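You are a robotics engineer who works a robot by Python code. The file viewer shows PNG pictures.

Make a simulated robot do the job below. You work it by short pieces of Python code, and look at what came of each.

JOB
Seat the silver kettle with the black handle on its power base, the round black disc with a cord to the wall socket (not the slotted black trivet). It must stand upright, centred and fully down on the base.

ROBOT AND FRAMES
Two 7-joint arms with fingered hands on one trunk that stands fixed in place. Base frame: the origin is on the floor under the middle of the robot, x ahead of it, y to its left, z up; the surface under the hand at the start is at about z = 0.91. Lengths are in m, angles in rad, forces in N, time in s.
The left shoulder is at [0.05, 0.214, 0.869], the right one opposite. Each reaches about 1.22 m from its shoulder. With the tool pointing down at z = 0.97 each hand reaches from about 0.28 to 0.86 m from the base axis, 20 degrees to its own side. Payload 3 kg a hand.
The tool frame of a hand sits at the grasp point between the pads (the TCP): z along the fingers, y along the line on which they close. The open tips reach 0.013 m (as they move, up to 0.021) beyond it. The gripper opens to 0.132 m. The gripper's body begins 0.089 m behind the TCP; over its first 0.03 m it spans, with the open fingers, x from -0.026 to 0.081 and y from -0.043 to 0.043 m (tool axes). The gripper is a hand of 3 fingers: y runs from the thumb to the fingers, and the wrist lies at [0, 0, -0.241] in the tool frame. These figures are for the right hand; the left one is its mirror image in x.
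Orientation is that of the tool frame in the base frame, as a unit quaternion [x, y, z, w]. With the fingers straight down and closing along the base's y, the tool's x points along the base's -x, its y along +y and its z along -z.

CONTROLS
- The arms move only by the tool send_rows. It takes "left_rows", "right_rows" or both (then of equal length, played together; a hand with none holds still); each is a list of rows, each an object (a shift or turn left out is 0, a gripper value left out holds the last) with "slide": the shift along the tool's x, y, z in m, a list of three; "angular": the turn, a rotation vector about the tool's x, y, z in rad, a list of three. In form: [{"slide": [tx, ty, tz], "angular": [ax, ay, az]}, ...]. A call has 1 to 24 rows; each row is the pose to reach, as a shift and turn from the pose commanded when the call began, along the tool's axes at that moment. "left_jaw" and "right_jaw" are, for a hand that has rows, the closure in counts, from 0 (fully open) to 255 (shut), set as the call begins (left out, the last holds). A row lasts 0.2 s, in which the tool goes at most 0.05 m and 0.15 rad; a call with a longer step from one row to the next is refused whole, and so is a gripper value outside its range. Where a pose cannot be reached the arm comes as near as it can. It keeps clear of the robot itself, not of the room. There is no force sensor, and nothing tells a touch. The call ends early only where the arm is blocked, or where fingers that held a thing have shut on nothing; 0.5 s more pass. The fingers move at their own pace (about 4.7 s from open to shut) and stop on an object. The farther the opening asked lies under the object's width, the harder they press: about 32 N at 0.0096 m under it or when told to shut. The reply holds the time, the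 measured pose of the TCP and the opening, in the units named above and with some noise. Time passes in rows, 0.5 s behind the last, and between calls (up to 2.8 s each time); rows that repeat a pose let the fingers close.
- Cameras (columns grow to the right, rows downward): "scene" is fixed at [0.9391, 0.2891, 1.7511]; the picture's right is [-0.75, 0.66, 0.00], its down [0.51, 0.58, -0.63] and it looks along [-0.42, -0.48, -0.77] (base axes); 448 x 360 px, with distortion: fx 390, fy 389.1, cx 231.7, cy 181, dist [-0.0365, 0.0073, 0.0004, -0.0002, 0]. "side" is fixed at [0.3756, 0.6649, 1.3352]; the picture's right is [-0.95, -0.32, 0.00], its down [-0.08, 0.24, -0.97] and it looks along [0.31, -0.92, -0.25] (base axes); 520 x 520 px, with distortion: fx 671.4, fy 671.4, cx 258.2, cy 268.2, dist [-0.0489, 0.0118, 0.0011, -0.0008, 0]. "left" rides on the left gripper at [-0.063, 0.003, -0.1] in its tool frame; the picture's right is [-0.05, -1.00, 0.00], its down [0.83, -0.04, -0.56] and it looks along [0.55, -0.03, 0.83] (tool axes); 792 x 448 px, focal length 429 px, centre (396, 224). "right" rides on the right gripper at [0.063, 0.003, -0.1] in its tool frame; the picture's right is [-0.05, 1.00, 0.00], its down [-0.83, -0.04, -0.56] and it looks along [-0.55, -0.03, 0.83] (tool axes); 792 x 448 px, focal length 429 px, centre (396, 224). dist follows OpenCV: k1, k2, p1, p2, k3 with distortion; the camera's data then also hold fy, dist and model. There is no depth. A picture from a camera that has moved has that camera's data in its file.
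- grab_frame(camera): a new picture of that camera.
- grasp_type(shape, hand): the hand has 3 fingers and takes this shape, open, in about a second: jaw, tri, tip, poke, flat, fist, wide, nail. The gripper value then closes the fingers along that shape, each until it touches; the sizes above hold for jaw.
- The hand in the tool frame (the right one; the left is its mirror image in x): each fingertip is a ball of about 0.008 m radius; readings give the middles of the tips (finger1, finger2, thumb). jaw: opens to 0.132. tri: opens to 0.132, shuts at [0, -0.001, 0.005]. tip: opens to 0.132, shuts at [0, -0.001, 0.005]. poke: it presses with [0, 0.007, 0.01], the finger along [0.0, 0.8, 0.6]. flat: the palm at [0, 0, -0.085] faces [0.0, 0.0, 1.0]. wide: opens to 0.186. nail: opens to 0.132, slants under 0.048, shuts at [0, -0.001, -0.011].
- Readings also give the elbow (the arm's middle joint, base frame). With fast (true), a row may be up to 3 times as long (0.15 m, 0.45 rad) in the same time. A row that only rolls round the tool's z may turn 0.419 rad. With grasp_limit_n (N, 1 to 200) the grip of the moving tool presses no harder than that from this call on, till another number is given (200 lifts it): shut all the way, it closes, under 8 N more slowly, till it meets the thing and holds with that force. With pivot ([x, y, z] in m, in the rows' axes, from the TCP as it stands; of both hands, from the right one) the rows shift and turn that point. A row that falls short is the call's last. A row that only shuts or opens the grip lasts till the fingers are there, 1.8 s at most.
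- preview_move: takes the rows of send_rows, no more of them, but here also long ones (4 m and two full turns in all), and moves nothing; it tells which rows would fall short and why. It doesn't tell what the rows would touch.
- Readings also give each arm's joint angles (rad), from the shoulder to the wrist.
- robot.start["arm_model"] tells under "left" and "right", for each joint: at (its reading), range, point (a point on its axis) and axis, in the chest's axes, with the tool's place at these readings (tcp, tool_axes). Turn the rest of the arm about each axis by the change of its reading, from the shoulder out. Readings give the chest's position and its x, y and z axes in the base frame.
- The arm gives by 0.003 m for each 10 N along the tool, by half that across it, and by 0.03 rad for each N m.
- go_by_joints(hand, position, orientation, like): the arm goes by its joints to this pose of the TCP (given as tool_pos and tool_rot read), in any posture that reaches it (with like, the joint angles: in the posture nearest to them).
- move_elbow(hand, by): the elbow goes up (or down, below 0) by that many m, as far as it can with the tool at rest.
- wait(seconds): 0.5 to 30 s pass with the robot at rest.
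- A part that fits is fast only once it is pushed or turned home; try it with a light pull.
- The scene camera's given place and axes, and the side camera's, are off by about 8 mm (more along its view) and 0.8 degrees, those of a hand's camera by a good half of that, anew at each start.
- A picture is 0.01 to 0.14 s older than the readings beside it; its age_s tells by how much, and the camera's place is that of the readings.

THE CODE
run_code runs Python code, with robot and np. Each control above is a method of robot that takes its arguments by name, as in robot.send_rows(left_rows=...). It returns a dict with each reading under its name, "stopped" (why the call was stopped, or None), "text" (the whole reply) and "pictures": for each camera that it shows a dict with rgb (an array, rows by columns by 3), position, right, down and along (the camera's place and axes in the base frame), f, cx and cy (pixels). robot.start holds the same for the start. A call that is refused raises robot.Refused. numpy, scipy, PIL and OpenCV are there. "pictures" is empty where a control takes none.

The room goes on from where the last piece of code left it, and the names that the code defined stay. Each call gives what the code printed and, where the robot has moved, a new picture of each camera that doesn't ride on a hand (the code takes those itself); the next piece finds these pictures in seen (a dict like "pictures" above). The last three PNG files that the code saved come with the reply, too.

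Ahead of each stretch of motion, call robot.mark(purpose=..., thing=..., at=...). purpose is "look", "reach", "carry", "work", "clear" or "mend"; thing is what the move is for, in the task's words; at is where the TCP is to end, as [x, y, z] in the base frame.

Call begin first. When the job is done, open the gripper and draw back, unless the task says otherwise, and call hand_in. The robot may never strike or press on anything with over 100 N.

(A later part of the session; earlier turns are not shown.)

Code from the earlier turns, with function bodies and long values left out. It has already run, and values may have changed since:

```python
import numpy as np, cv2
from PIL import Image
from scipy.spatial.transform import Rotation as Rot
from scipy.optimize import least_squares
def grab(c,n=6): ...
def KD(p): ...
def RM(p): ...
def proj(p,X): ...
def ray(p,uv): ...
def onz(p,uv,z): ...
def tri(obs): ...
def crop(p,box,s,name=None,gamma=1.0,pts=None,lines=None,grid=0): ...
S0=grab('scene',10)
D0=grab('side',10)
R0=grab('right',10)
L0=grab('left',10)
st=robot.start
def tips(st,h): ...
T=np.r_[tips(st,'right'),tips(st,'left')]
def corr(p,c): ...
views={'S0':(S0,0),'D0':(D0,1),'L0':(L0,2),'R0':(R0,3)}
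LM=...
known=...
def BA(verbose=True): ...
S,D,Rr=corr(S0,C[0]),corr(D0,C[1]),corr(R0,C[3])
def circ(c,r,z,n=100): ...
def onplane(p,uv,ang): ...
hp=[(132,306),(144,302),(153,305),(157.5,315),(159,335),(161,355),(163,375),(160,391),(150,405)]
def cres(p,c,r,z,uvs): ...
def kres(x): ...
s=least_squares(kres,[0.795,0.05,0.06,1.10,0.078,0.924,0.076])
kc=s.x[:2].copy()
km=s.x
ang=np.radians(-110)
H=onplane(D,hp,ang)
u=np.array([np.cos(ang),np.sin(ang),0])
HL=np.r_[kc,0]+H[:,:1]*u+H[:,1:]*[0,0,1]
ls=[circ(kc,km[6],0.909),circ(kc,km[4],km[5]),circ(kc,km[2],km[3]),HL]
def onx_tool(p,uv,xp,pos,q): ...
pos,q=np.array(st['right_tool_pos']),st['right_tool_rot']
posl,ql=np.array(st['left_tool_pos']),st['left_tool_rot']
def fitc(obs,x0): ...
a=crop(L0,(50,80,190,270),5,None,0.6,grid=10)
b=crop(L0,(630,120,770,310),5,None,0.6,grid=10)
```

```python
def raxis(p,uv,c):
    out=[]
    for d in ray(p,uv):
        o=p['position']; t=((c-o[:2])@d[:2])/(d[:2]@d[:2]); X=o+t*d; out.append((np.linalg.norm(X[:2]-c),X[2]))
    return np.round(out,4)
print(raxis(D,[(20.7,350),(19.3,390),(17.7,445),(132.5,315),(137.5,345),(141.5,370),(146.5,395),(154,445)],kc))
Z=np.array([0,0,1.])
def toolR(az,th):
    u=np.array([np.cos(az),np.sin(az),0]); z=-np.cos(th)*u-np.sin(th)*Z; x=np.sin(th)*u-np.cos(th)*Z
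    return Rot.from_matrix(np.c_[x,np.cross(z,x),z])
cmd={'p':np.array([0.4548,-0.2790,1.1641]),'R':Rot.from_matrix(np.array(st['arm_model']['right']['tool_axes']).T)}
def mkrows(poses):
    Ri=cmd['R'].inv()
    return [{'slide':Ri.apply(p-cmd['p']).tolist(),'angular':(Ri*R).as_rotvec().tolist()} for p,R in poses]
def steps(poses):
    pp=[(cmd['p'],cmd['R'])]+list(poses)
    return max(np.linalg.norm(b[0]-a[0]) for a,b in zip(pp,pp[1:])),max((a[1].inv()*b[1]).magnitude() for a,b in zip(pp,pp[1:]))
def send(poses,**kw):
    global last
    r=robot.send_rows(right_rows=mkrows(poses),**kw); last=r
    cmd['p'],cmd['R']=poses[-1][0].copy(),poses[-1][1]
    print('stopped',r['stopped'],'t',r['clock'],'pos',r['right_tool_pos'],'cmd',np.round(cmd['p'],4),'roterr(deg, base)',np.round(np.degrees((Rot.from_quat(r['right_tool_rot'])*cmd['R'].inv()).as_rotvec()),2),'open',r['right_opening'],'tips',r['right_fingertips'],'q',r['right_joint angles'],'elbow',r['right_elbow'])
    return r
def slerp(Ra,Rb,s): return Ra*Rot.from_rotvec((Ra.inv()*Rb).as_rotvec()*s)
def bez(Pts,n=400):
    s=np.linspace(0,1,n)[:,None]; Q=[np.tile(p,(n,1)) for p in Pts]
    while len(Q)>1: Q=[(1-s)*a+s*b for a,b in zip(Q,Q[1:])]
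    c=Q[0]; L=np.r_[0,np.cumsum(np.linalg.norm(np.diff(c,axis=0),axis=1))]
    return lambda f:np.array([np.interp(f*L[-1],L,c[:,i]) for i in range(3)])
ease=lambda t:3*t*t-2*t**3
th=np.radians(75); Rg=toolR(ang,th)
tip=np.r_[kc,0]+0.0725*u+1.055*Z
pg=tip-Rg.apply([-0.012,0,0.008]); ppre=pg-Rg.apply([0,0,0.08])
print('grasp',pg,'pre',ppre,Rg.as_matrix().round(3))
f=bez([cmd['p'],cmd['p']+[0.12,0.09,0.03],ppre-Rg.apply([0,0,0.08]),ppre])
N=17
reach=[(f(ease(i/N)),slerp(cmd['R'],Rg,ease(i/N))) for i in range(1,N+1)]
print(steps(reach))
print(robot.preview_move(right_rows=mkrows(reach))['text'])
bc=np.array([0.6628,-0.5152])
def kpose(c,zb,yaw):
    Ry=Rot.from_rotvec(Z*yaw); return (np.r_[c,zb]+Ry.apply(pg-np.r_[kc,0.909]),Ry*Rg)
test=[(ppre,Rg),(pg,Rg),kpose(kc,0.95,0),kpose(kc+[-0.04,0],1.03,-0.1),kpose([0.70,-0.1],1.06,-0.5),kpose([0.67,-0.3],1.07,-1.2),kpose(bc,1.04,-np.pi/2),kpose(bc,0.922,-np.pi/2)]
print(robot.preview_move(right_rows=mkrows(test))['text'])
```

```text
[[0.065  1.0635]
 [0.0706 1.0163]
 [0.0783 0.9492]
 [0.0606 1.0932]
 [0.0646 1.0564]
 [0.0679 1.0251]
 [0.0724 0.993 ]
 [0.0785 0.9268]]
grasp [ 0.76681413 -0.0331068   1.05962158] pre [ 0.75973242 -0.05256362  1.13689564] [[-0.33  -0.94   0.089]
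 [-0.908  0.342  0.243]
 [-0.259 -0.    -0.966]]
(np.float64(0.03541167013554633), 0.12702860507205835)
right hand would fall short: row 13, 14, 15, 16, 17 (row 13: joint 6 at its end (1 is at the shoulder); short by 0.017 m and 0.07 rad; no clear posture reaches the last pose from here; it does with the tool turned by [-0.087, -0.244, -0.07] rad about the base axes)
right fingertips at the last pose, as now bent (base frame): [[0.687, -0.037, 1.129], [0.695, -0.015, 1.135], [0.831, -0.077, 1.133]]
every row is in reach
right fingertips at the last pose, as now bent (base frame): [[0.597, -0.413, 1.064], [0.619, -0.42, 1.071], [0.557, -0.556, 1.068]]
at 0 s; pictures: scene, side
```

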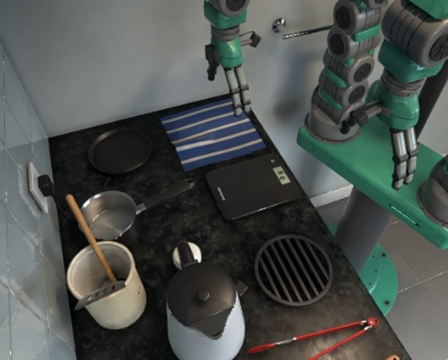

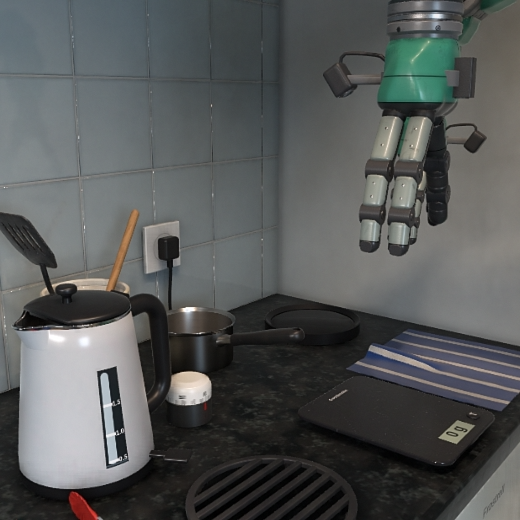

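```python
AM=st['arm_model']['right']; chest=np.array([0,0,0.954])
q0=np.array(AM['at']); rng=np.array(AM['range']); PT=np.array(AM['point'])+chest; AX=np.array(AM['axis'])
def fk(q):
    R=np.eye(3); t=np.zeros(3); pts=[]
    for i in range(7):
        pts.append(R@PT[i]+t)
        Ri=Rot.from_rotvec(AX[i]*(q[i]-q0[i])).as_matrix()
        t=t+R@(PT[i]-Ri@PT[i]); R=R@Ri
    return R@(np.array(AM['tcp'])+chest)+t,Rot.from_matrix(R@np.array(AM['tool_axes']).T),np.array(pts)
def ik(p,R,qs):
    mid=rng.mean(1); half=(rng[:,1]-rng[:,0])/2
    def r(q):
        a,b,_=fk(q); return np.r_[(a-p)*1000,(b*R.inv()).as_rotvec()*300,((q-mid)/half)**4*0.3,(q-qs)*np.linalg.norm(AX,axis=1)*0.1]
    s=least_squares(r,np.clip(qs,rng[:,0]+1e-3,rng[:,1]-1e-3),bounds=(rng[:,0],rng[:,1]))
    return s.x,np.linalg.norm(s.fun[:3]),np.linalg.norm(s.fun[3:6])/300
qs=q0
for p,R in reach[3::2]+test:
    qs,e1,e2=ik(p,R,qs); print(np.round(p,3),np.round(qs,2),round(e1,1),round(e2,3),np.round(fk(qs)[2][3],2))
print(robot.preview_move(right_rows=mkrows(test[:1]))['text'])
print(robot.preview_move(right_rows=mkrows(test[:2]))['text'])
print(robot.preview_move(right_rows=mkrows(test[:1])).keys())
```

```text
[ 0.499 -0.246  1.174] [ 0.09  0.04  0.    0.32  0.02  0.57 -1.66] 0.0 0.0 [ 0.24 -0.23  1.48]
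[ 0.546 -0.212  1.183] [ 0.02  0.07  0.02  0.27  0.03  0.6  -1.79] 0.0 0.0 [ 0.27 -0.22  1.46]
[ 0.602 -0.173  1.189] [-0.02  0.11  0.01  0.2   0.08  0.64 -1.97] 0.0 0.0 [ 0.32 -0.21  1.43]
[ 0.659 -0.132  1.19 ] [-0.03  0.17 -0.01  0.11  0.17  0.68 -2.13] 5.7 0.021 [ 0.37 -0.2   1.38]
[ 0.711 -0.095  1.183] [-0.08  0.21  0.    0.06  0.21  0.68 -2.3 ] 22.8 0.078 [ 0.4  -0.19  1.34]
[ 0.747 -0.066  1.164] [-0.12  0.25  0.02  0.03  0.22  0.68 -2.44] 36.0 0.113 [ 0.42 -0.17  1.3 ]
[ 0.759 -0.054  1.141] [-0.14  0.27  0.02  0.01  0.24  0.68 -2.53] 38.2 0.114 [ 0.43 -0.17  1.27]
[ 0.76  -0.053  1.137] [-0.14  0.27  0.02  0.01  0.24  0.68 -2.54] 37.8 0.112 [ 0.43 -0.17  1.27]
[ 0.767 -0.033  1.06 ] [-0.18  0.32  0.03 -0.01  0.22  0.68 -2.54] 30.0 0.08 [ 0.45 -0.15  1.21]
[ 0.767 -0.033  1.101] [-0.18  0.3   0.03 -0.01  0.23  0.68 -2.53] 36.7 0.102 [ 0.44 -0.16  1.24]
[ 0.719 -0.03   1.181] [-0.17  0.23  0.01  0.04  0.23  0.68 -2.4 ] 26.4 0.086 [ 0.41 -0.16  1.32]
[ 0.635 -0.157  1.211] [ 0.    0.12  0.    0.17  0.17  0.63 -2.23] 0.0 0.0 [ 0.33 -0.21  1.42]
[ 0.584 -0.302  1.221] [ 0.2   0.06  0.    0.25  0.05  0.57 -1.78] 0.0 0.0 [ 0.26 -0.26  1.46]
[ 0.582 -0.486  1.191] [ 0.46  0.12  0.02  0.2  -0.01  0.58 -1.71] 0.0 0.0 [ 0.29 -0.34  1.42]
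[ 0.582 -0.486  1.073] [ 0.45  0.14  0.03  0.28 -0.03  0.45 -1.71] 0.0 0.0 [ 0.31 -0.35  1.4 ]
every row is in reach
right fingertips at the last pose, as now bent (base frame): [[0.687, -0.037, 1.129], [0.695, -0.015, 1.135], [0.831, -0.077, 1.133]]
every row is in reach
right fingertips at the last pose, as now bent (base frame): [[0.694, -0.017, 1.051], [0.702, 0.004, 1.058], [0.838, -0.058, 1.055]]
dict_keys(['stopped', 'text', 'every row is in reach', 'right fingertips at the last pose, as now bent (base frame)', 'pictures'])
at 0 s; pictures: scene, side
```

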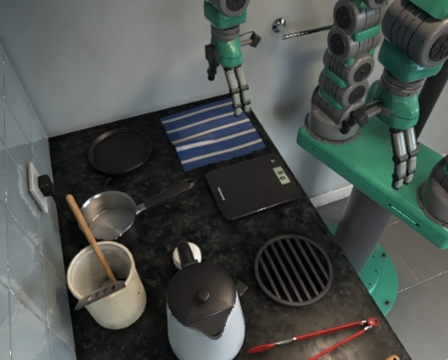

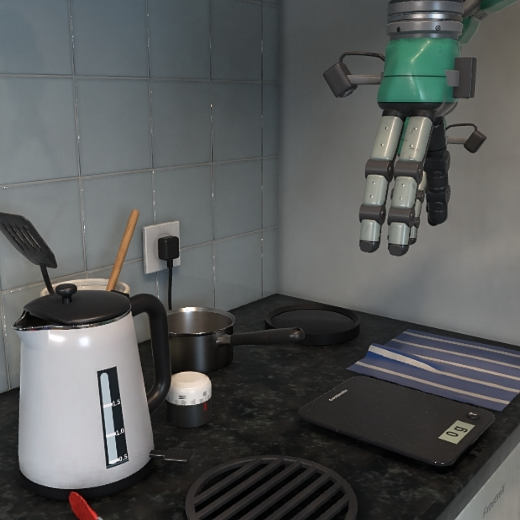

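```python
tv=np.cross(u,Z)  # toward the robot
print(tv)
def grasp(thd,phid,rt=0.0745,depth=0.034,zbar=1.088):
    R1=toolR(ang,np.radians(thd)); Rr_=Rot.from_rotvec(u*np.radians(phid))
    bar=np.r_[kc,zbar]
    p1=rt*u-depth*Z-R1.apply([-0.012,0,0.008])
    return bar+Rr_.apply(p1),Rr_*R1
pg,Rg=grasp(75,20); print(pg,Rg.as_matrix().round(3))
ppre=pg-Rg.apply([0,0,0.08])
f=bez([cmd['p'],cmd['p']+[0.10,0.09,0.02],ppre-Rg.apply([0,0,0.06]),ppre])
N=17
reach=[(f(ease(i/N)),slerp(cmd['R'],Rg,ease(i/N))) for i in range(1,N+1)]
print(steps(reach))
print(robot.preview_move(right_rows=mkrows(reach))['text'])
test=[(ppre,Rg),(pg,Rg),kpose(kc,0.95,0),kpose(kc+[-0.04,0],1.03,-0.1),kpose([0.70,-0.1],1.06,-0.5),kpose([0.67,-0.3],1.07,-1.0),kpose(bc,1.04,-1.25),kpose(bc,0.922,-1.25)]
print(robot.preview_move(right_rows=mkrows(test))['text'])
qs=q0
for p,R in reach[3::2]+test:
    qs,e1,e2=ik(p,R,qs); print(np.round(p,3),np.round(qs,2),round(e1,1),round(e2,3),np.round(fk(qs)[2][3],2),np.round(fk(qs)[2][5],2))
```

```text
[-0.93969262  0.34202014  0.        ]
[ 0.77557213 -0.0384228   1.06039331] [[-0.247 -0.883  0.399]
 [-0.938  0.321  0.13 ]
 [-0.243 -0.342 -0.908]]
(np.float64(0.03366414215520755), 0.13387804905517084)
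every row is in reach
right fingertips at the last pose, as now bent (base frame): [[0.677, -0.036, 1.1], [0.683, -0.013, 1.106], [0.811, -0.072, 1.155]]
every row is in reach
right fingertips at the last pose, as now bent (base frame): [[0.566, -0.456, 1.04], [0.589, -0.454, 1.046], [0.573, -0.594, 1.095]]
[ 0.495 -0.244  1.171] [ 0.07  0.03 -0.01  0.34  0.01  0.55 -1.64] 0.0 0.0 [ 0.23 -0.22  1.48] [ 0.48 -0.24  1.41]
[ 0.537 -0.208  1.175] [-0.03  0.05 -0.    0.31 -0.02  0.55 -1.76] 0.0 0.0 [ 0.25 -0.2   1.47] [ 0.51 -0.2   1.41]
[ 0.587 -0.166  1.177] [-0.12  0.07  0.01  0.27 -0.06  0.54 -1.92] 0.0 0.0 [ 0.28 -0.19  1.45] [ 0.54 -0.16  1.41]
[ 0.639 -0.124  1.176] [-0.19  0.11  0.01  0.22 -0.07  0.54 -2.12] 0.0 0.0 [ 0.31 -0.17  1.43] [ 0.57 -0.13  1.41]
[ 0.687 -0.087  1.168] [-0.2   0.15 -0.    0.17 -0.01  0.55 -2.33] 0.0 0.0 [ 0.35 -0.15  1.39] [ 0.6  -0.1   1.39]
[ 0.724 -0.06   1.154] [-0.13  0.19 -0.05  0.13  0.1   0.55 -2.48] 0.0 0.0 [ 0.38 -0.14  1.36] [ 0.63 -0.08  1.38]
[ 0.742 -0.049  1.136] [-0.04  0.21 -0.1   0.1   0.21  0.55 -2.56] 0.0 0.0 [ 0.39 -0.15  1.33] [ 0.65 -0.08  1.36]
[ 0.744 -0.049  1.133] [ 0.01  0.21 -0.13  0.1   0.26  0.55 -2.56] 0.0 0.0 [ 0.4  -0.15  1.33] [ 0.65 -0.08  1.35]
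[ 0.776 -0.038  1.06 ] [-0.01  0.27 -0.13  0.06  0.21  0.54 -2.54] 0.0 0.0 [ 0.43 -0.15  1.26] [ 0.68 -0.07  1.28]
[ 0.776 -0.038  1.101] [-0.17  0.28 -0.03  0.01  0.08  0.6  -2.59] 0.0 0.0 [ 0.43 -0.13  1.26] [ 0.68 -0.07  1.32]
[ 0.727 -0.036  1.181] [-0.17  0.2  -0.06  0.08  0.08  0.59 -2.46] 0.0 0.0 [ 0.38 -0.13  1.35] [ 0.63 -0.06  1.4 ]
[ 0.64  -0.166  1.211] [-0.13  0.08 -0.02  0.25 -0.09  0.5  -2.21] 0.0 0.0 [ 0.28 -0.17  1.45] [ 0.54 -0.15  1.43]
[ 0.586 -0.329  1.221] [ 0.08  0.05 -0.01  0.28 -0.22  0.5  -1.93] 0.0 0.0 [ 0.25 -0.22  1.47] [ 0.51 -0.27  1.44]
[ 0.574 -0.523  1.191] [ 0.35  0.1   0.04  0.24 -0.3   0.5  -2.02] 0.0 0.0 [ 0.28 -0.32  1.44] [ 0.51 -0.44  1.41]
[ 0.574 -0.523  1.073] [ 0.33  0.13  0.07  0.31 -0.37  0.38 -1.9 ] 0.0 0.0 [ 0.31 -0.33  1.41] [ 0.51 -0.44  1.29]
at 0 s; pictures: scene, side
```

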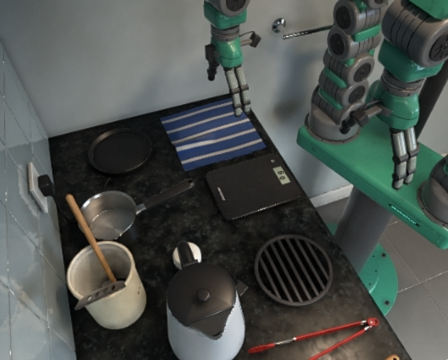

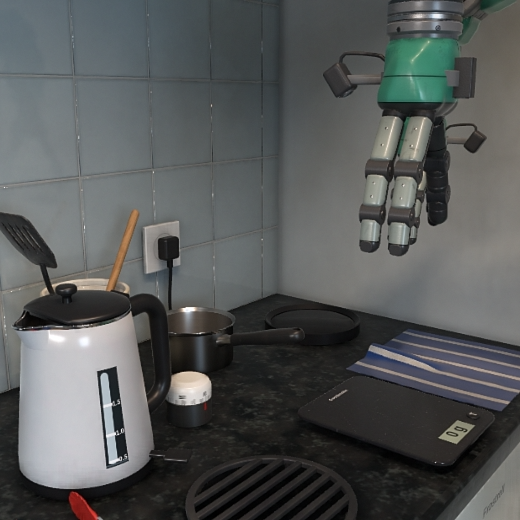

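```python
pg,Rg=grasp(80,18)
ppre=pg-Rg.apply([0,0,0.08])
f=bez([cmd['p'],cmd['p']+[0.10,0.09,0.02],ppre-Rg.apply([0,0,0.06]),ppre])
N=17
reach=[(f(ease(i/N)),slerp(cmd['R'],Rg,ease(i/N))) for i in range(1,N+1)]
print(steps(reach))
pv=robot.preview_move(right_rows=mkrows(reach))['text']; print(pv)
if pv.startswith('every row'):
    robot.mark(purpose='reach',thing='silver kettle with the black handle',at=pg.round(4).tolist())
    r1=send(reach,right_jaw=149)
    S1=grab('scene',8);D1=grab('side',8);R1=grab('right',8)
    crop(R1,(0,0,792,448),2,'a.png',0.6,grid=20)
    crop(D1,(40,100,300,360),5,'b.png',0.6,grid=10)
    crop(S1,(130,150,310,330),6,'c.png',0.6,grid=10)
```

```text
(np.float64(0.03430917129065007), 0.1308784525221343)
every row is in reach
right fingertips at the last pose, as now bent (base frame): [[0.679, -0.029, 1.106], [0.686, -0.006, 1.11], [0.815, -0.066, 1.155]]
stopped None t 3.9 pos [0.7461, -0.0426, 1.1371] cmd [ 0.7468 -0.0423  1.1361] roterr(deg, base) [-0.27  0.07 -0.15] open 0.0542 tips [[0.0126, 0.0346, 0.0053], [-0.0121, 0.0349, 0.0052], [-0.0006, -0.0363, 0.0035]] q [-0.22, 0.208, -0.023, 0.185, 0.003, 0.475, -2.566] elbow [0.403, -0.1211, 1.4048]
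at 4 s; pictures: scene, side, a.png, b.png, c.png
```

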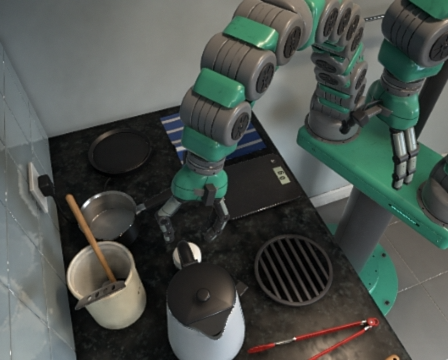

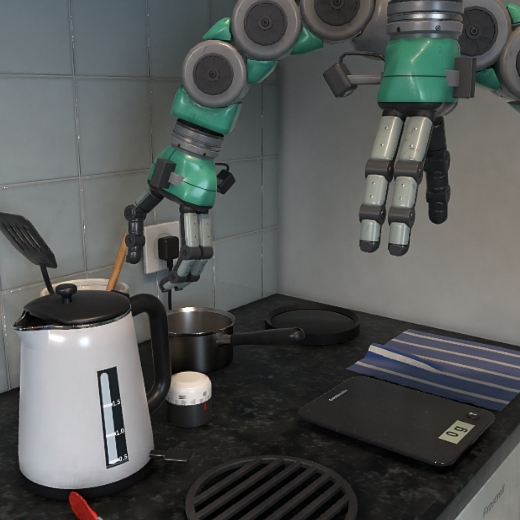

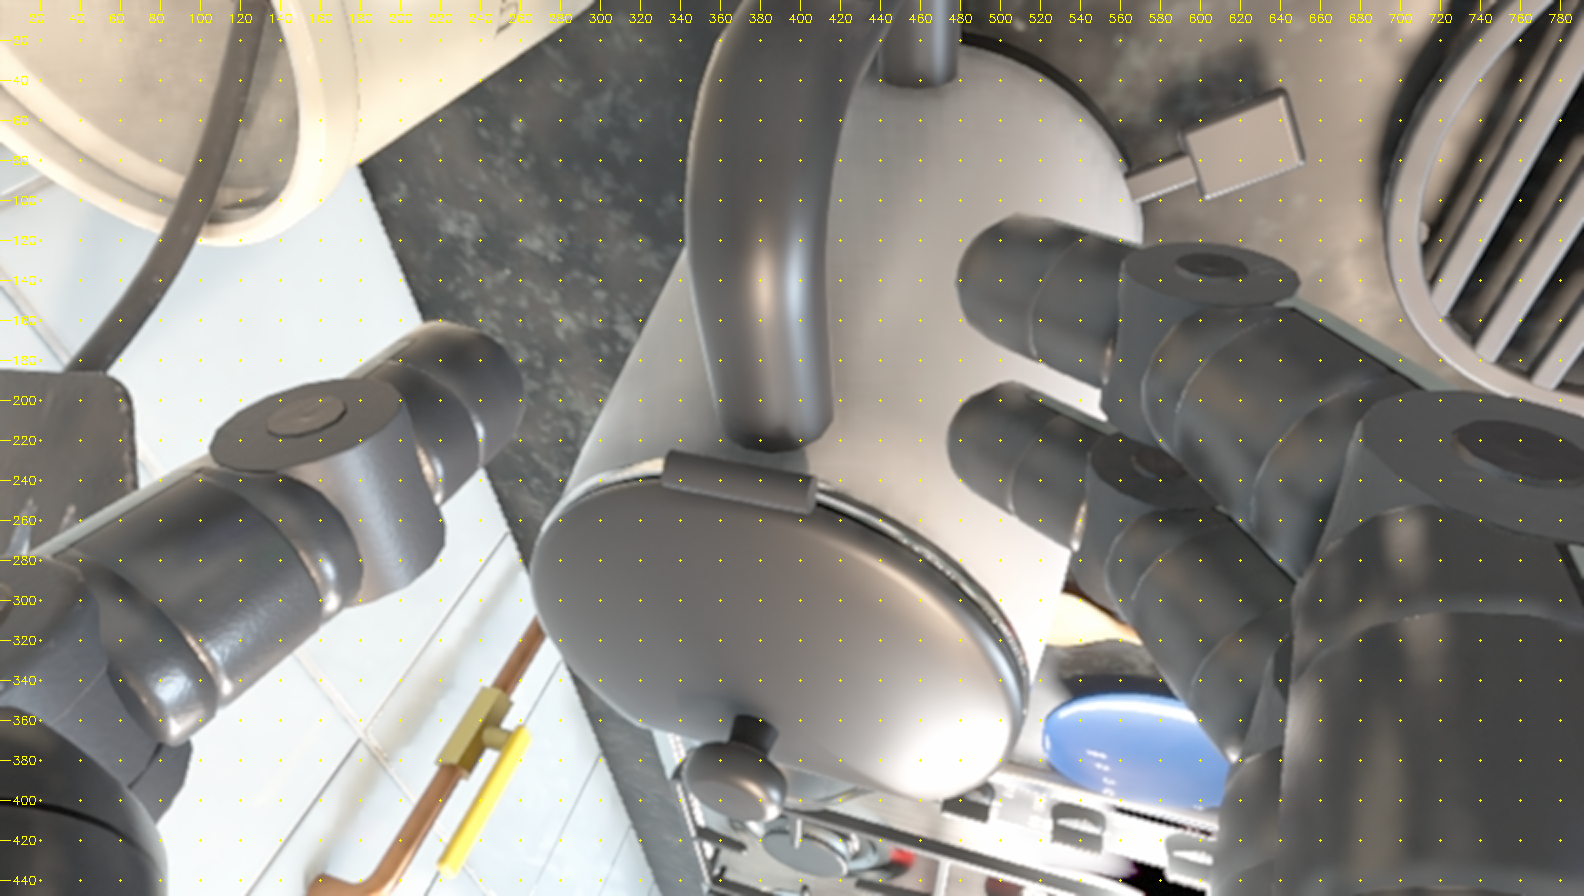

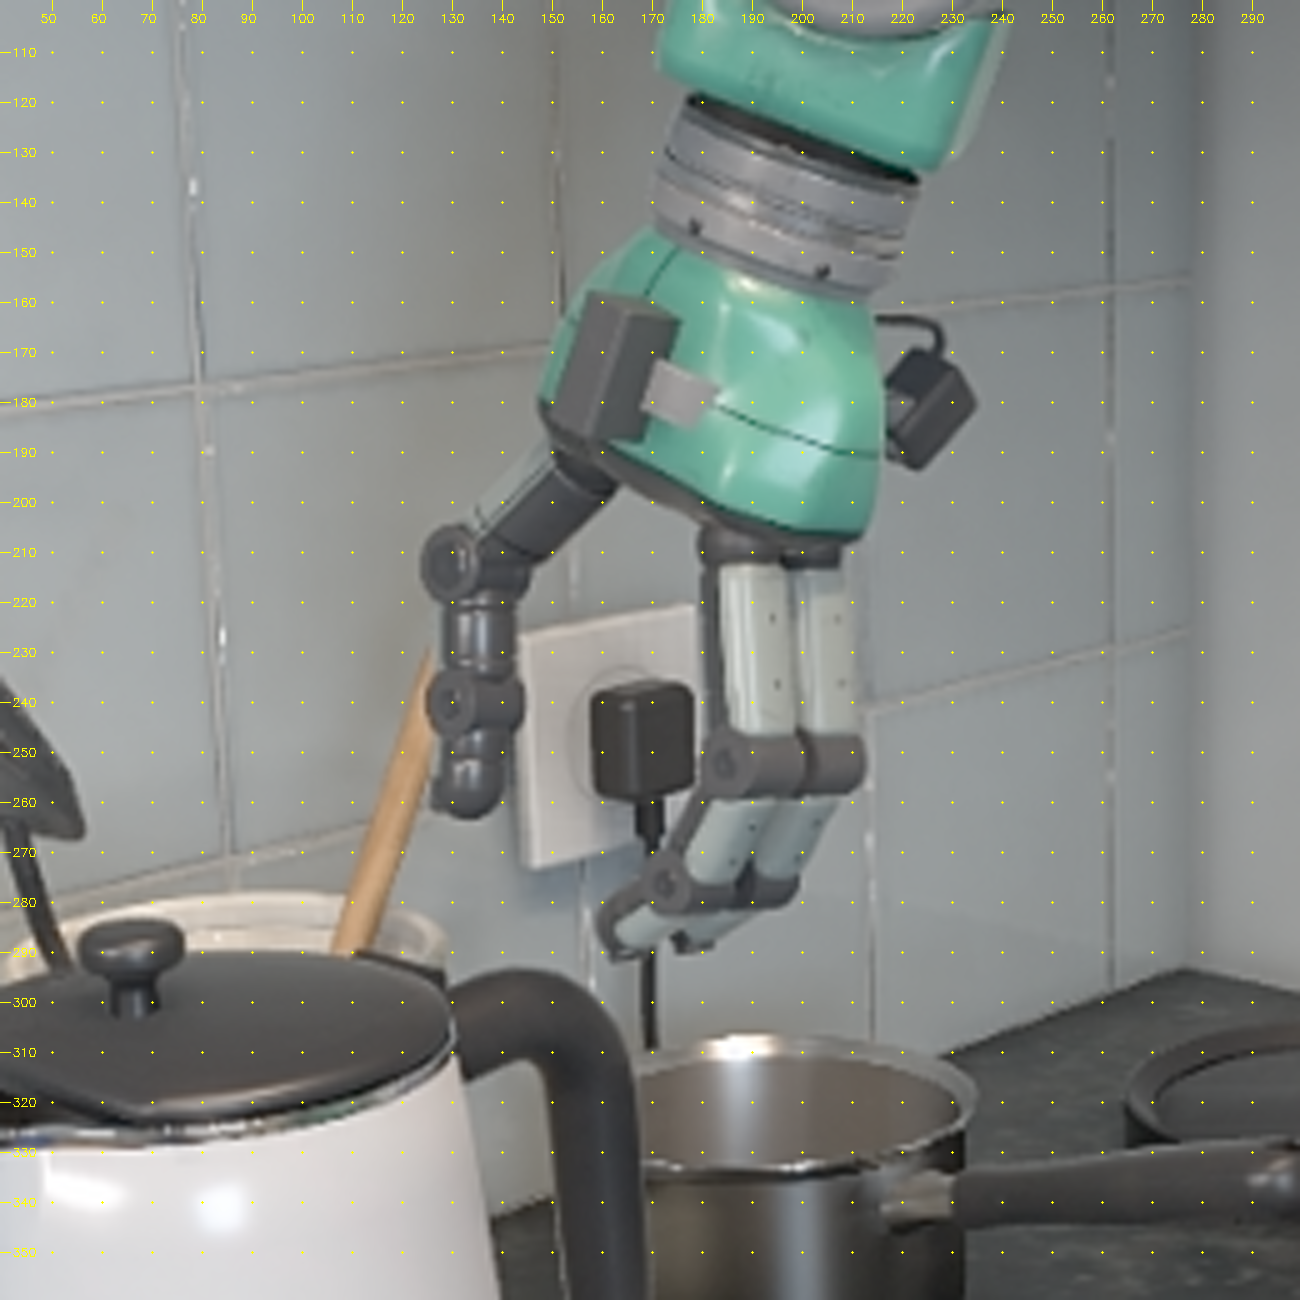

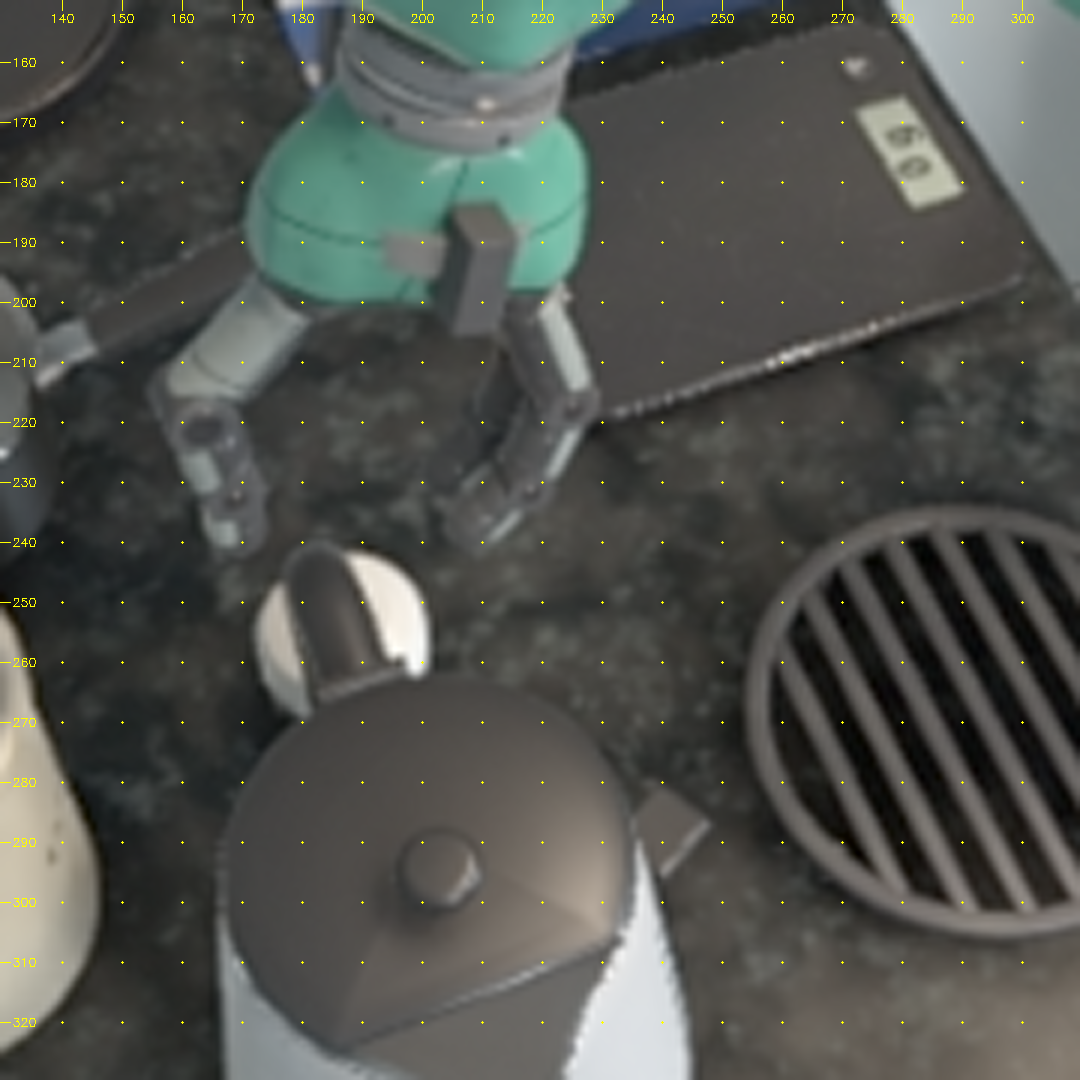

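```python
views.update({'S1':(S1,0),'D1':(D1,1),'R1':(R1,3)})
LM['sw']['R1']=(651,80); LM['sw2']={'S0':(240,280.5),'D0':(192,450),'R1':(641,45)}
LM['knob']={'S0':(202.7,294.5),'D0':(66,289),'R1':(368,391)}
LM['hinge']={'S0':(196.5,260.5),'D0':(128,296),'R1':(407,247)}
T1=tips(r1,'right')
known+= [('S1',T1[2],(169,238)),('S1',T1[1],(208.5,237.5)),('D1',T1[2],(133,257)),('D1',T1[1],(165,286))]
x=BA(); C=x[:24].reshape(4,6)
S,D,Rr,Rr1=corr(S0,C[0]),corr(D0,C[1]),corr(R0,C[3]),corr(R1,C[3])
Sx,Dx=corr(S1,C[0]),corr(D1,C[1])
pos1,q1=np.array(r1['right_tool_pos']),r1['right_tool_rot']
tt=lambda X:Rot.from_quat(q1).inv().apply(X-pos1)
print('finger side',np.round(onx_tool(Dx,[(172.5,276.5),(184.5,252.5),(182,208)],-0.0215,pos1,q1),4))
print('thumb side',np.round(onx_tool(Dx,[(129.5,241),(129,212.5)],-0.0105,pos1,q1),4))
print('finger scene',np.round(onx_tool(Sx,[(217.5,231),(225,217.5)],-0.0215,pos1,q1),4))
print('finger wrist',np.round(onx_tool(Rr1,[(606,132),(765,226)],0.0215,pos1,q1),4),np.round(onx_tool(Rr1,[(153,208)],0.0105,pos1,q1),4))
print('open wrist',np.round(onx_tool(Rr,[(733,137),(803,234)],0.0215,pos,q),4),np.round(onx_tool(Rr,[(15,214)],0.0105,pos,q),4))
ls=[circ(kc,km[6],0.909),circ(kc,km[4],km[5]),circ(kc,km[2],km[3]),HL]
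crop(Rr1,(200,0,700,448),3,'a.png',0.6,lines=[proj(Rr1,l) for l in ls],pts=proj(Rr1,T1),grid=20)
crop(Dx,(100,180,240,320),7,'b.png',0.6,pts=proj(Dx,T1),grid=10);
```

```text
cost 25.642910417457472 184 max 2.946261768421682
[[ 0.0067  0.0009  0.0103 -0.0027 -0.0053  0.0023]
 [ 0.0013  0.0017 -0.0032  0.0048  0.0013  0.0049]
 [-0.0014  0.002   0.0042 -0.0032 -0.0047  0.0039]
 [ 0.0058  0.002   0.013  -0.0031  0.0043 -0.0005]]
table 0.9100693545029573 0.0016490695610606443 base [ 0.66256262 -0.51233729  0.93284337  0.08985284] [0.00132122 0.00203874 0.00154995 0.0004855 ]
A [ 0.4875 -0.57    0.9113] [0.0013 0.0026 0.0018]
B [ 0.5627 -0.3367  0.9117] [0.0011 0.0013 0.0016]
C [ 0.3236 -0.2531  0.9111] [0.0012 0.0019 0.0017]
D [ 0.7972 -0.7262  0.9102] [0.0021 0.0036 0.0017]
E [ 0.6155 -0.2287  1.0095] [0.0009 0.0009 0.0011]
F [ 0.5458 -0.1993  0.9279] [0.0009 0.0009 0.0013]
G1 [ 0.3813 -0.1721  0.928 ] [0.001  0.0017 0.0017]
G2 [ 0.358  -0.1639  0.928 ] [0.001  0.0016 0.0017]
G3 [ 0.3788 -0.1064  0.9274] [0.001  0.0014 0.0016]
G4 [ 0.4024 -0.1143  0.9284] [0.0009 0.0015 0.0016]
T [ 0.3627 -0.1915  0.9302] [0.001  0.0018 0.0017]
knob [0.7995 0.0629 1.1336] [0.001  0.0009 0.0008]
sw [0.6708 0.0407 0.9357] [0.0009 0.0008 0.0012]
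sw2 [0.6747 0.0182 0.9353] [0.0008 0.0008 0.0012]
hinge [ 0.7608 -0.0022  1.1109] [0.0009 0.0009 0.0009]
finger side [[-0.0215  0.0495 -0.0134]
 [-0.0215  0.0547 -0.0463]
 [-0.0215  0.0308 -0.0906]]
thumb side [[-0.0105 -0.0405 -0.0164]
 [-0.0105 -0.0554 -0.048 ]]
finger scene [[-0.0215  0.0439 -0.0184]
 [-0.0215  0.0516 -0.0496]]
finger wrist [[ 0.0215  0.0465 -0.0144]
 [ 0.0215  0.0532 -0.0463]] [[ 0.0105 -0.0431 -0.016 ]]
open wrist [[ 0.0215  0.0662 -0.0192]
 [ 0.0215  0.0558 -0.048 ]] [[ 0.0105 -0.072  -0.0156]]
at 4 s; pictures: a.png, b.png
```

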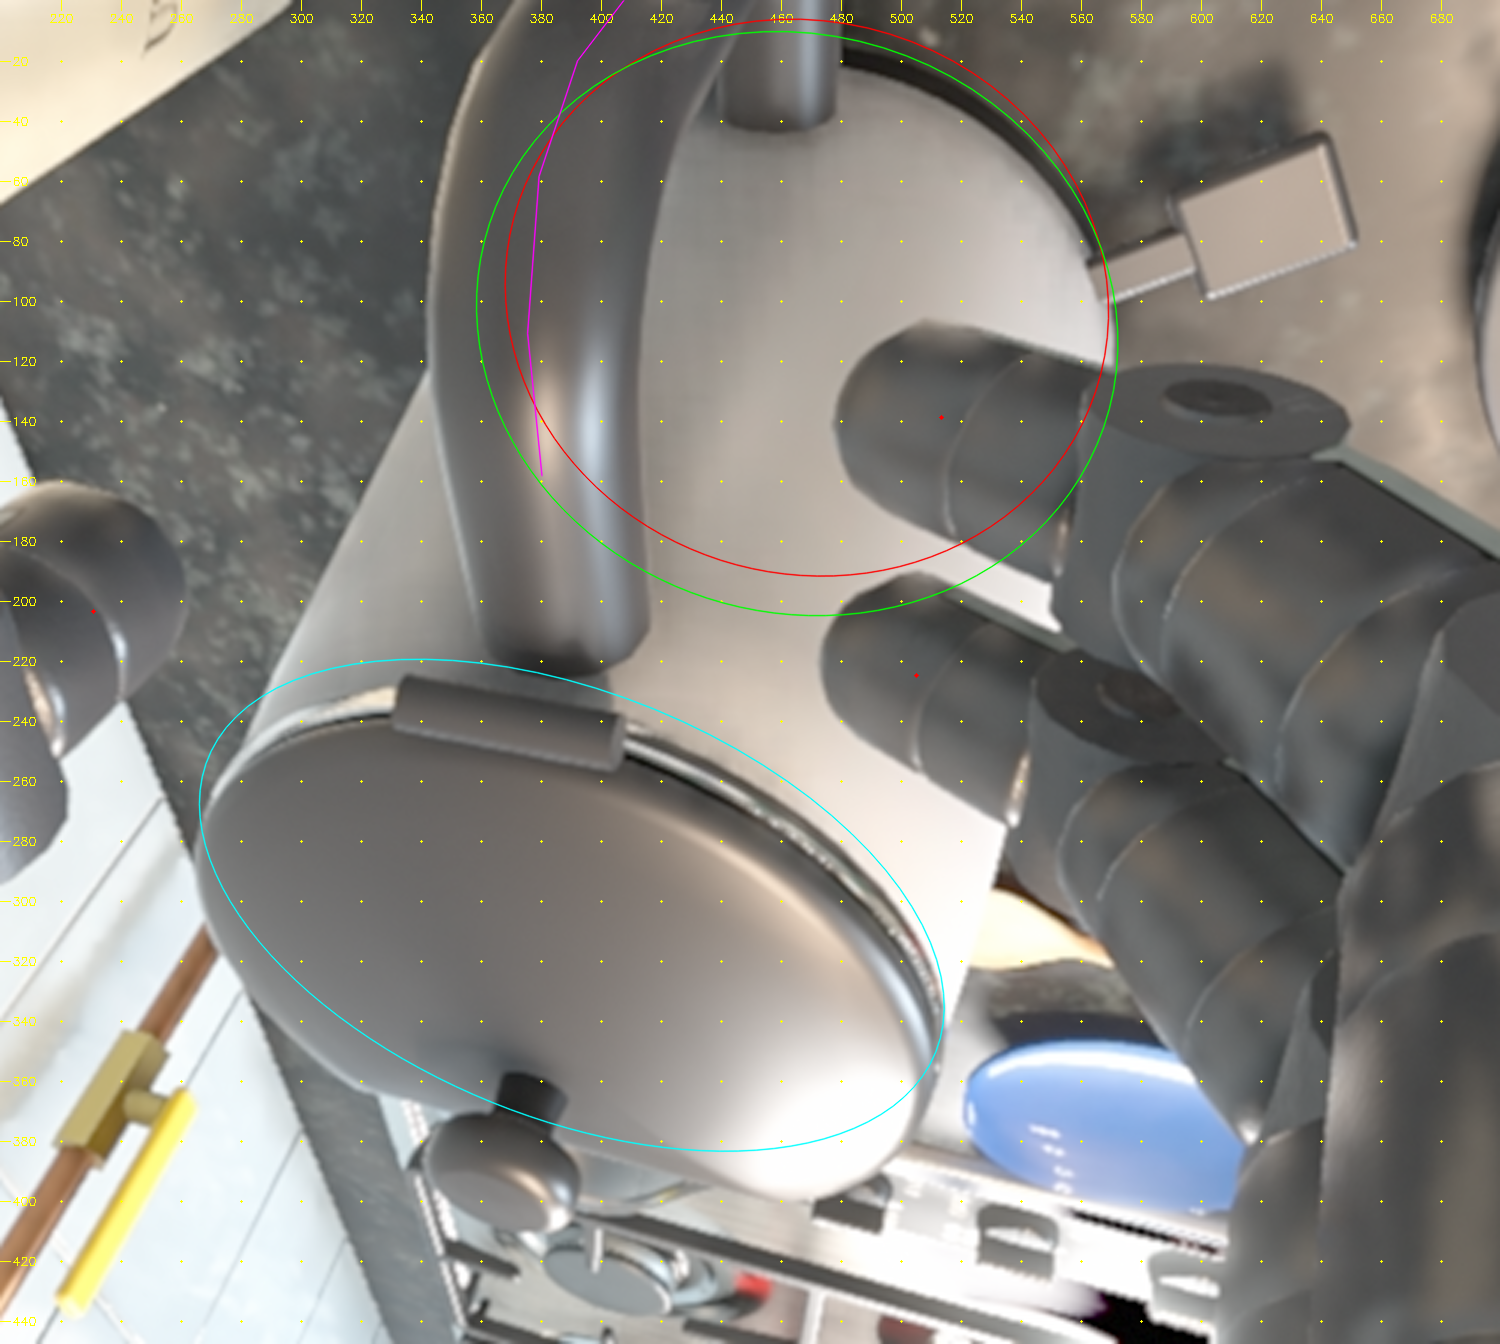

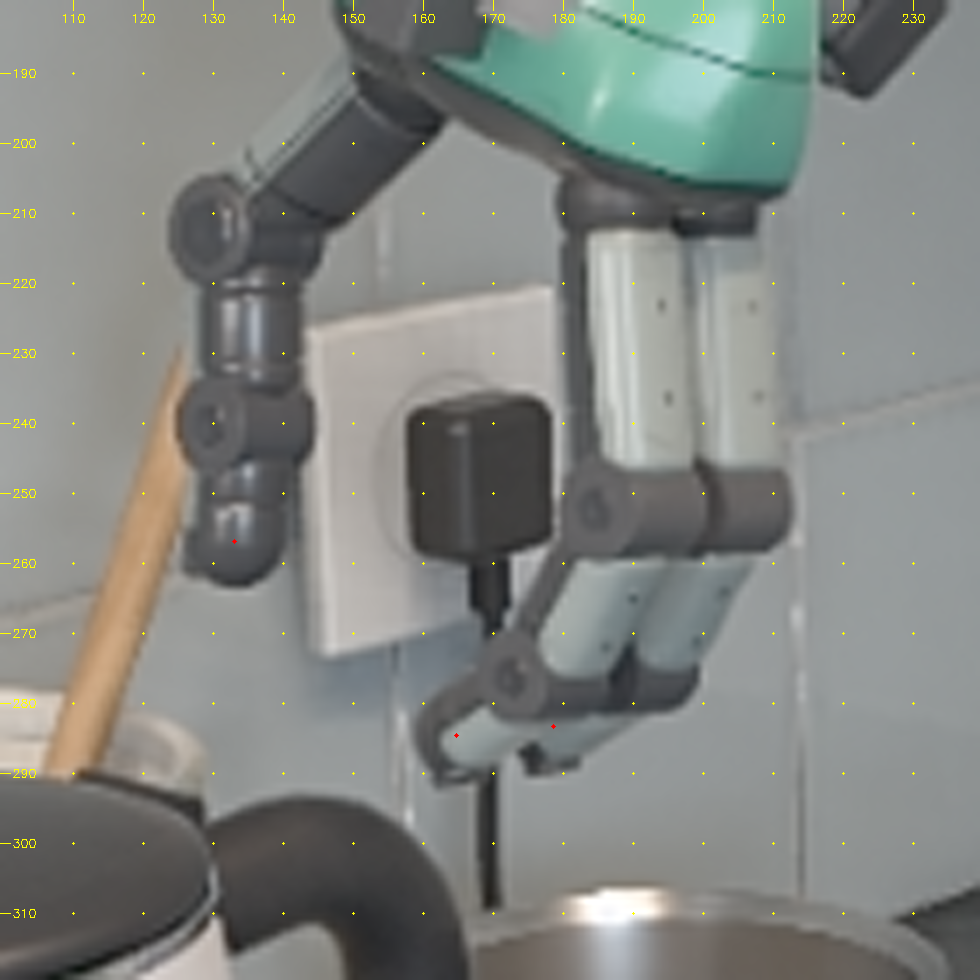

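```python
def rax(p,uv,c):
    out=[]
    for d in ray(p,uv):
        o=p['position']; ts=np.linspace(0.05,1.3,5000); X=o+ts[:,None]*d
        out.append((np.linalg.norm(X[:,:2]-c,axis=1),X[:,2]))
    return out
def kres(x):
    c=x[:2]; r=[]
    r+=cres(S,c,x[2],x[3],[(166,296),(235.5,290),(235,300),(170,313),(178,322)])
    r+=cres(D,c,x[2],x[3],[(131,306),(122,316.5),(110,321),(90,326),(70,328)])
    r+=[v/2 for v in cres(Rr1,c,x[2],x[3],[(270,266),(285,247),(305,235.5),(328,230),(410,243),(440,258),(470,280),(495,305),(511,332)])]
    r+=cres(D,c,x[4],x[5],[(19,468),(24,476),(35,483),(50,487.3),(70,489),(90,487.8),(110,483.5),(130,476),(145,466.5),(151,459)])
    r+=cres(D,c,x[6],0.910,[(30,491),(40,496),(60,500),(90,498.5),(110,494),(130,486.5),(145,477)])
    for p,uv in [(D,[(20.7,350),(19.3,390),(132.5,315),(137.5,345),(141.5,370),(146.5,395)]),(Rr1,[(340,128),(320,168),(300,210),(535,277),(522,318)])]:
        for rr,zz in rax(p,uv,c): r.append(np.min(rr-(x[7]+x[8]*(1.08-zz)))/0.0007)
    return r
s=least_squares(kres,list(km)+[0.063,0.11],x_scale=0.01); print(s.x.round(4),np.round(s.fun,1))
kc=s.x[:2].copy(); km2=s.x
H=onplane(D,hp,ang); H=np.r_[[[0.06,H[0,1]]],H,[[0.077,0.947]]]
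HL=np.r_[kc,0]+H[:,:1]*u+H[:,1:]*[0,0,1]
ls=[circ(kc,km2[6],0.910),circ(kc,km2[4],km2[5]),circ(kc,km2[2],km2[3]),HL]
crop(Rr1,(200,0,700,448),3,'a.png',0.6,lines=[proj(Rr1,l) for l in ls],grid=20)
print('spatula',tri([(S,(125,283)),(D,(22,216))]),tri([(S,(113,284)),(D,(45,267)),(Rr1,(42,186))]))
```

```text
[0.7956 0.0509 0.0592 1.1057 0.0795 0.9284 0.0741 0.0624 0.1143] [ 0.2  0.2 -0.2 -0.1 -0.5  0.8  0.3  0.   0.6  0.6  0.7 -0.1  0.4  1.
  0.8 -0.1 -1.3 -1.5 -0.7 -0.2 -0.  -0.  -0.2 -0.3 -0.1 -0.1  0.2  0.6
  0.   1.7  0.7 -0.6 -1.7 -1.7 -0.7  0.9  0.1  0.6  0.9  0.4 -0.3  0.6
 -0.7 -0.6 -1.1  0.7 -0.6]
spatula (array([0.89232882, 0.00211603, 1.20238825]), [array([-0.5,  3. ]), array([ 3.3, -1.6])]) (array([ 0.90568714, -0.05706302,  1.12192037]), [array([-3.3,  2. ]), array([5.5, 0. ]), array([8.1, 9.1])])
at 4 s; pictures: a.png
```

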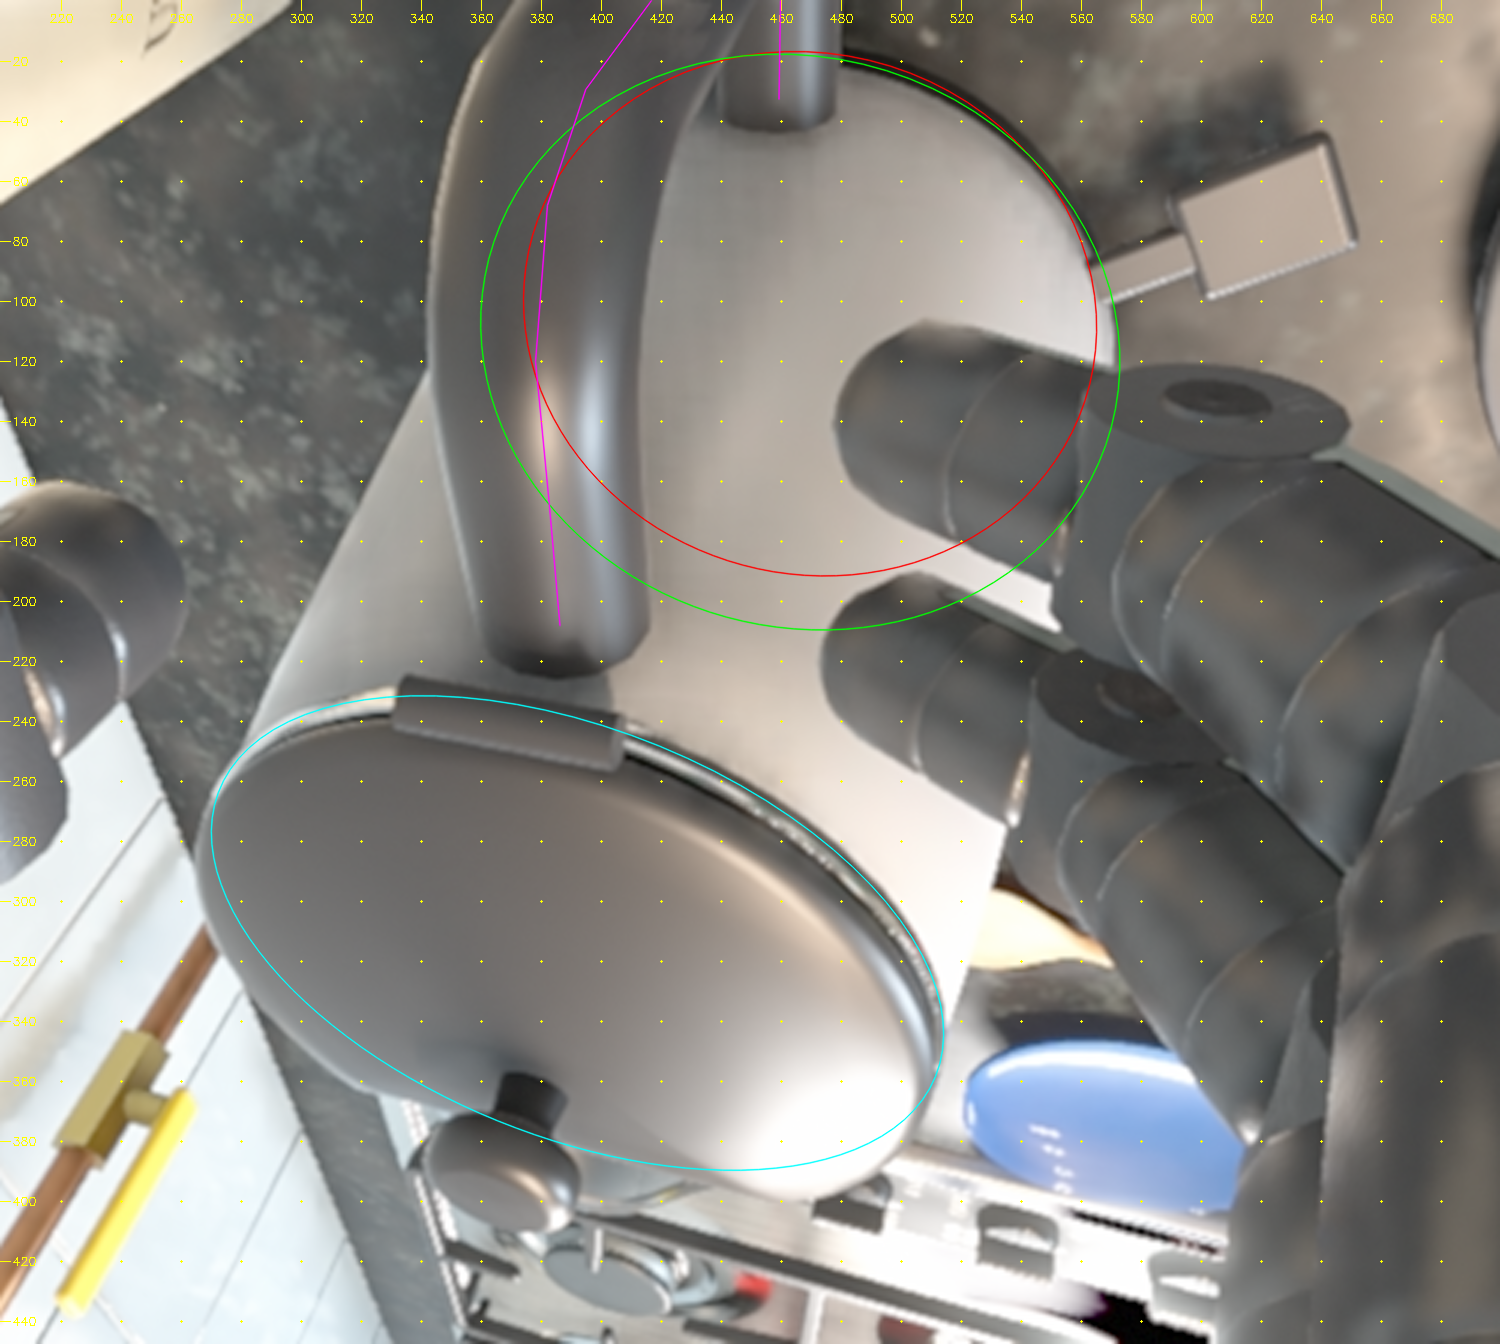

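```python
print('spat corner',tri([(D,(57,266)),(Rr1,(64,190))]),'neck',tri([(D,(44,267)),(Rr1,(42,186))]))
for X in [tri([(D,(57,266)),(Rr1,(64,190))])[0]]: print(proj(S,X))
from scipy.optimize import fsolve
def fing(ytip,ztip=0.005):
    Ls=np.array([0.05,0.033,0.0232]); b=np.array([0.03,-0.091])
    def pts(a):
        A=np.array([a[0],a[0]-a[1],a[0]-1.46*a[1]]); return np.r_[[b],b+np.cumsum(Ls[:,None]*np.c_[np.sin(A),np.cos(A)],0)]
    a=least_squares(lambda a:(pts(a)[-1]-[ytip,ztip])*1000,[0.6,0.5],bounds=([-2,0],[2,2])).x
    P_=pts(a); return np.vstack([np.linspace(P_[i],P_[i+1],12) for i in range(3)])
def dbody(X):
    r=np.linalg.norm(X[:,:2]-kc,axis=1); z=X[:,2]
    w=(r-(0.0624+0.1143*(1.08-z)))*0.9935
    top=np.where(r>0.058,np.hypot(r-0.058,z-1.112),z-1.118)
    return np.where(z<1.11,w,top)
HLd=np.vstack([np.linspace(a,b,8) for a,b in zip(HL,HL[1:])])
def dh(X): return np.min(np.linalg.norm(X[:,None]-HLd[None],axis=2),1)-0.0115
def bodygrasp(azd,lam,zt,e):
    az=np.radians(azd); R=toolR(az,np.radians(90-lam))
    return np.r_[kc+e*np.array([np.cos(az),np.sin(az)]),zt]-R.apply([0,0,0.0045]),R
camb=np.array([[x_,y_,z_] for x_ in(0.028,0.05,0.081) for y_ in(-0.025,0,0.025) for z_ in(-0.089,-0.12)])
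palm=np.array([[x_,y_,-0.087] for x_ in(-0.028,0,0.028) for y_ in np.linspace(-0.043,0.043,7)])
for azd,lam,zt,e in [(-145,25,1.082,0.002),(-145,30,1.078,0.002),(-148,35,1.076,0.002),(-148,35,1.072,0.003),(-148,40,1.072,0.002),(-148,45,1.068,0.002)]:
    p_,R_=bodygrasp(azd,lam,zt,e); out=[]
    for xx,sg in((0.012,1),(-0.012,1),(0,-1)):
        for yt in np.arange(0.076,0.06,-0.0002):
            F=fing(yt); X=p_+R_.apply(np.c_[np.full(len(F),xx),sg*F[:,0],F[:,1]]); d=dbody(X)-0.008
            if d.min()<0: break
        j=d.argmin(); out.append((round(yt,4),int(j),round(X[j,2],3),'rimgap',round(d[X[:,2]>1.102].min(),4),'hdl',round(dh(X).min()-0.0105,3)))
    Xc=p_+R_.apply(camb); Xp=p_+R_.apply(palm)
    print(azd,lam,zt,e,'cam',round(dh(Xc).min(),3),round(dbody(Xc).min(),3),'palm',round(dbody(Xp).min(),3),'knob',round(np.linalg.norm(Xp-[0.7995,0.0629,1.1336],axis=1).min()-0.012,3),'q',np.round(ik(p_,R_,np.array(r1['right_joint angles']))[0],2))
    for o in out: print('    ',*o)
```

```text
spat corner (array([ 0.89508366, -0.05752006,  1.12262218]), [array([0.5, 1. ]), array([-3.4,  2.2])]) neck (array([ 0.917291  , -0.05987683,  1.11866044]), [array([0.6, 1.3]), array([-4.1,  2.7])])
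[[114.92934411 281.82248715]]
-145 25 1.082 0.002 cam 0.05 0.044 palm 0.042 knob 0.039 q [-0.3   0.31  0.01 -0.02  0.13  0.6  -1.85]
     0.076 16 1.113 rimgap -0.0019 hdl 0.069
     0.076 20 1.113 rimgap -0.0038 hdl 0.079
     0.076 18 1.113 rimgap -0.0043 hdl 0.024
-145 30 1.078 0.002 cam 0.042 0.036 palm 0.034 knob 0.039 q [-0.29  0.32  0.02 -0.02  0.15  0.58 -1.86]
     0.076 15 1.109 rimgap -0.0023 hdl 0.065
     0.076 16 1.118 rimgap -0.0077 hdl 0.074
     0.076 17 1.11 rimgap -0.0054 hdl 0.019
-148 35 1.076 0.002 cam 0.04 0.032 palm 0.03 knob 0.041 q [-0.28  0.28  0.01  0.06  0.15  0.49 -1.84]
     0.076 15 1.104 rimgap -0.0015 hdl 0.065
     0.076 15 1.118 rimgap -0.0085 hdl 0.072
     0.076 16 1.108 rimgap -0.0052 hdl 0.012
-148 35 1.072 0.003 cam 0.038 0.03 palm 0.028 knob 0.04 q [-0.28  0.28  0.01  0.07  0.15  0.48 -1.84]
     0.076 16 1.098 rimgap -0.0012 hdl 0.063
     0.076 14 1.116 rimgap -0.0103 hdl 0.07
     0.076 14 1.109 rimgap -0.0057 hdl 0.009
-148 40 1.072 0.002 cam 0.035 0.029 palm 0.027 knob 0.044 q [-0.28  0.25  0.02  0.13  0.18  0.4  -1.9 ]
     0.076 17 1.093 rimgap -0.0003 hdl 0.061
     0.076 13 1.116 rimgap -0.0097 hdl 0.068
     0.076 14 1.106 rimgap -0.005 hdl 0.006
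-148 45 1.068 0.002 cam 0.03 0.03 palm 0.022 knob 0.048 q [-0.28  0.24  0.04  0.17  0.22  0.33 -1.97]
     0.076 19 1.082 rimgap 0.0036 hdl 0.059
     0.076 14 1.108 rimgap -0.0073 hdl 0.063
     0.076 16 1.096 rimgap -0.0038 hdl -0.001
at 4 s; pictures: none, as the robot has not moved
```

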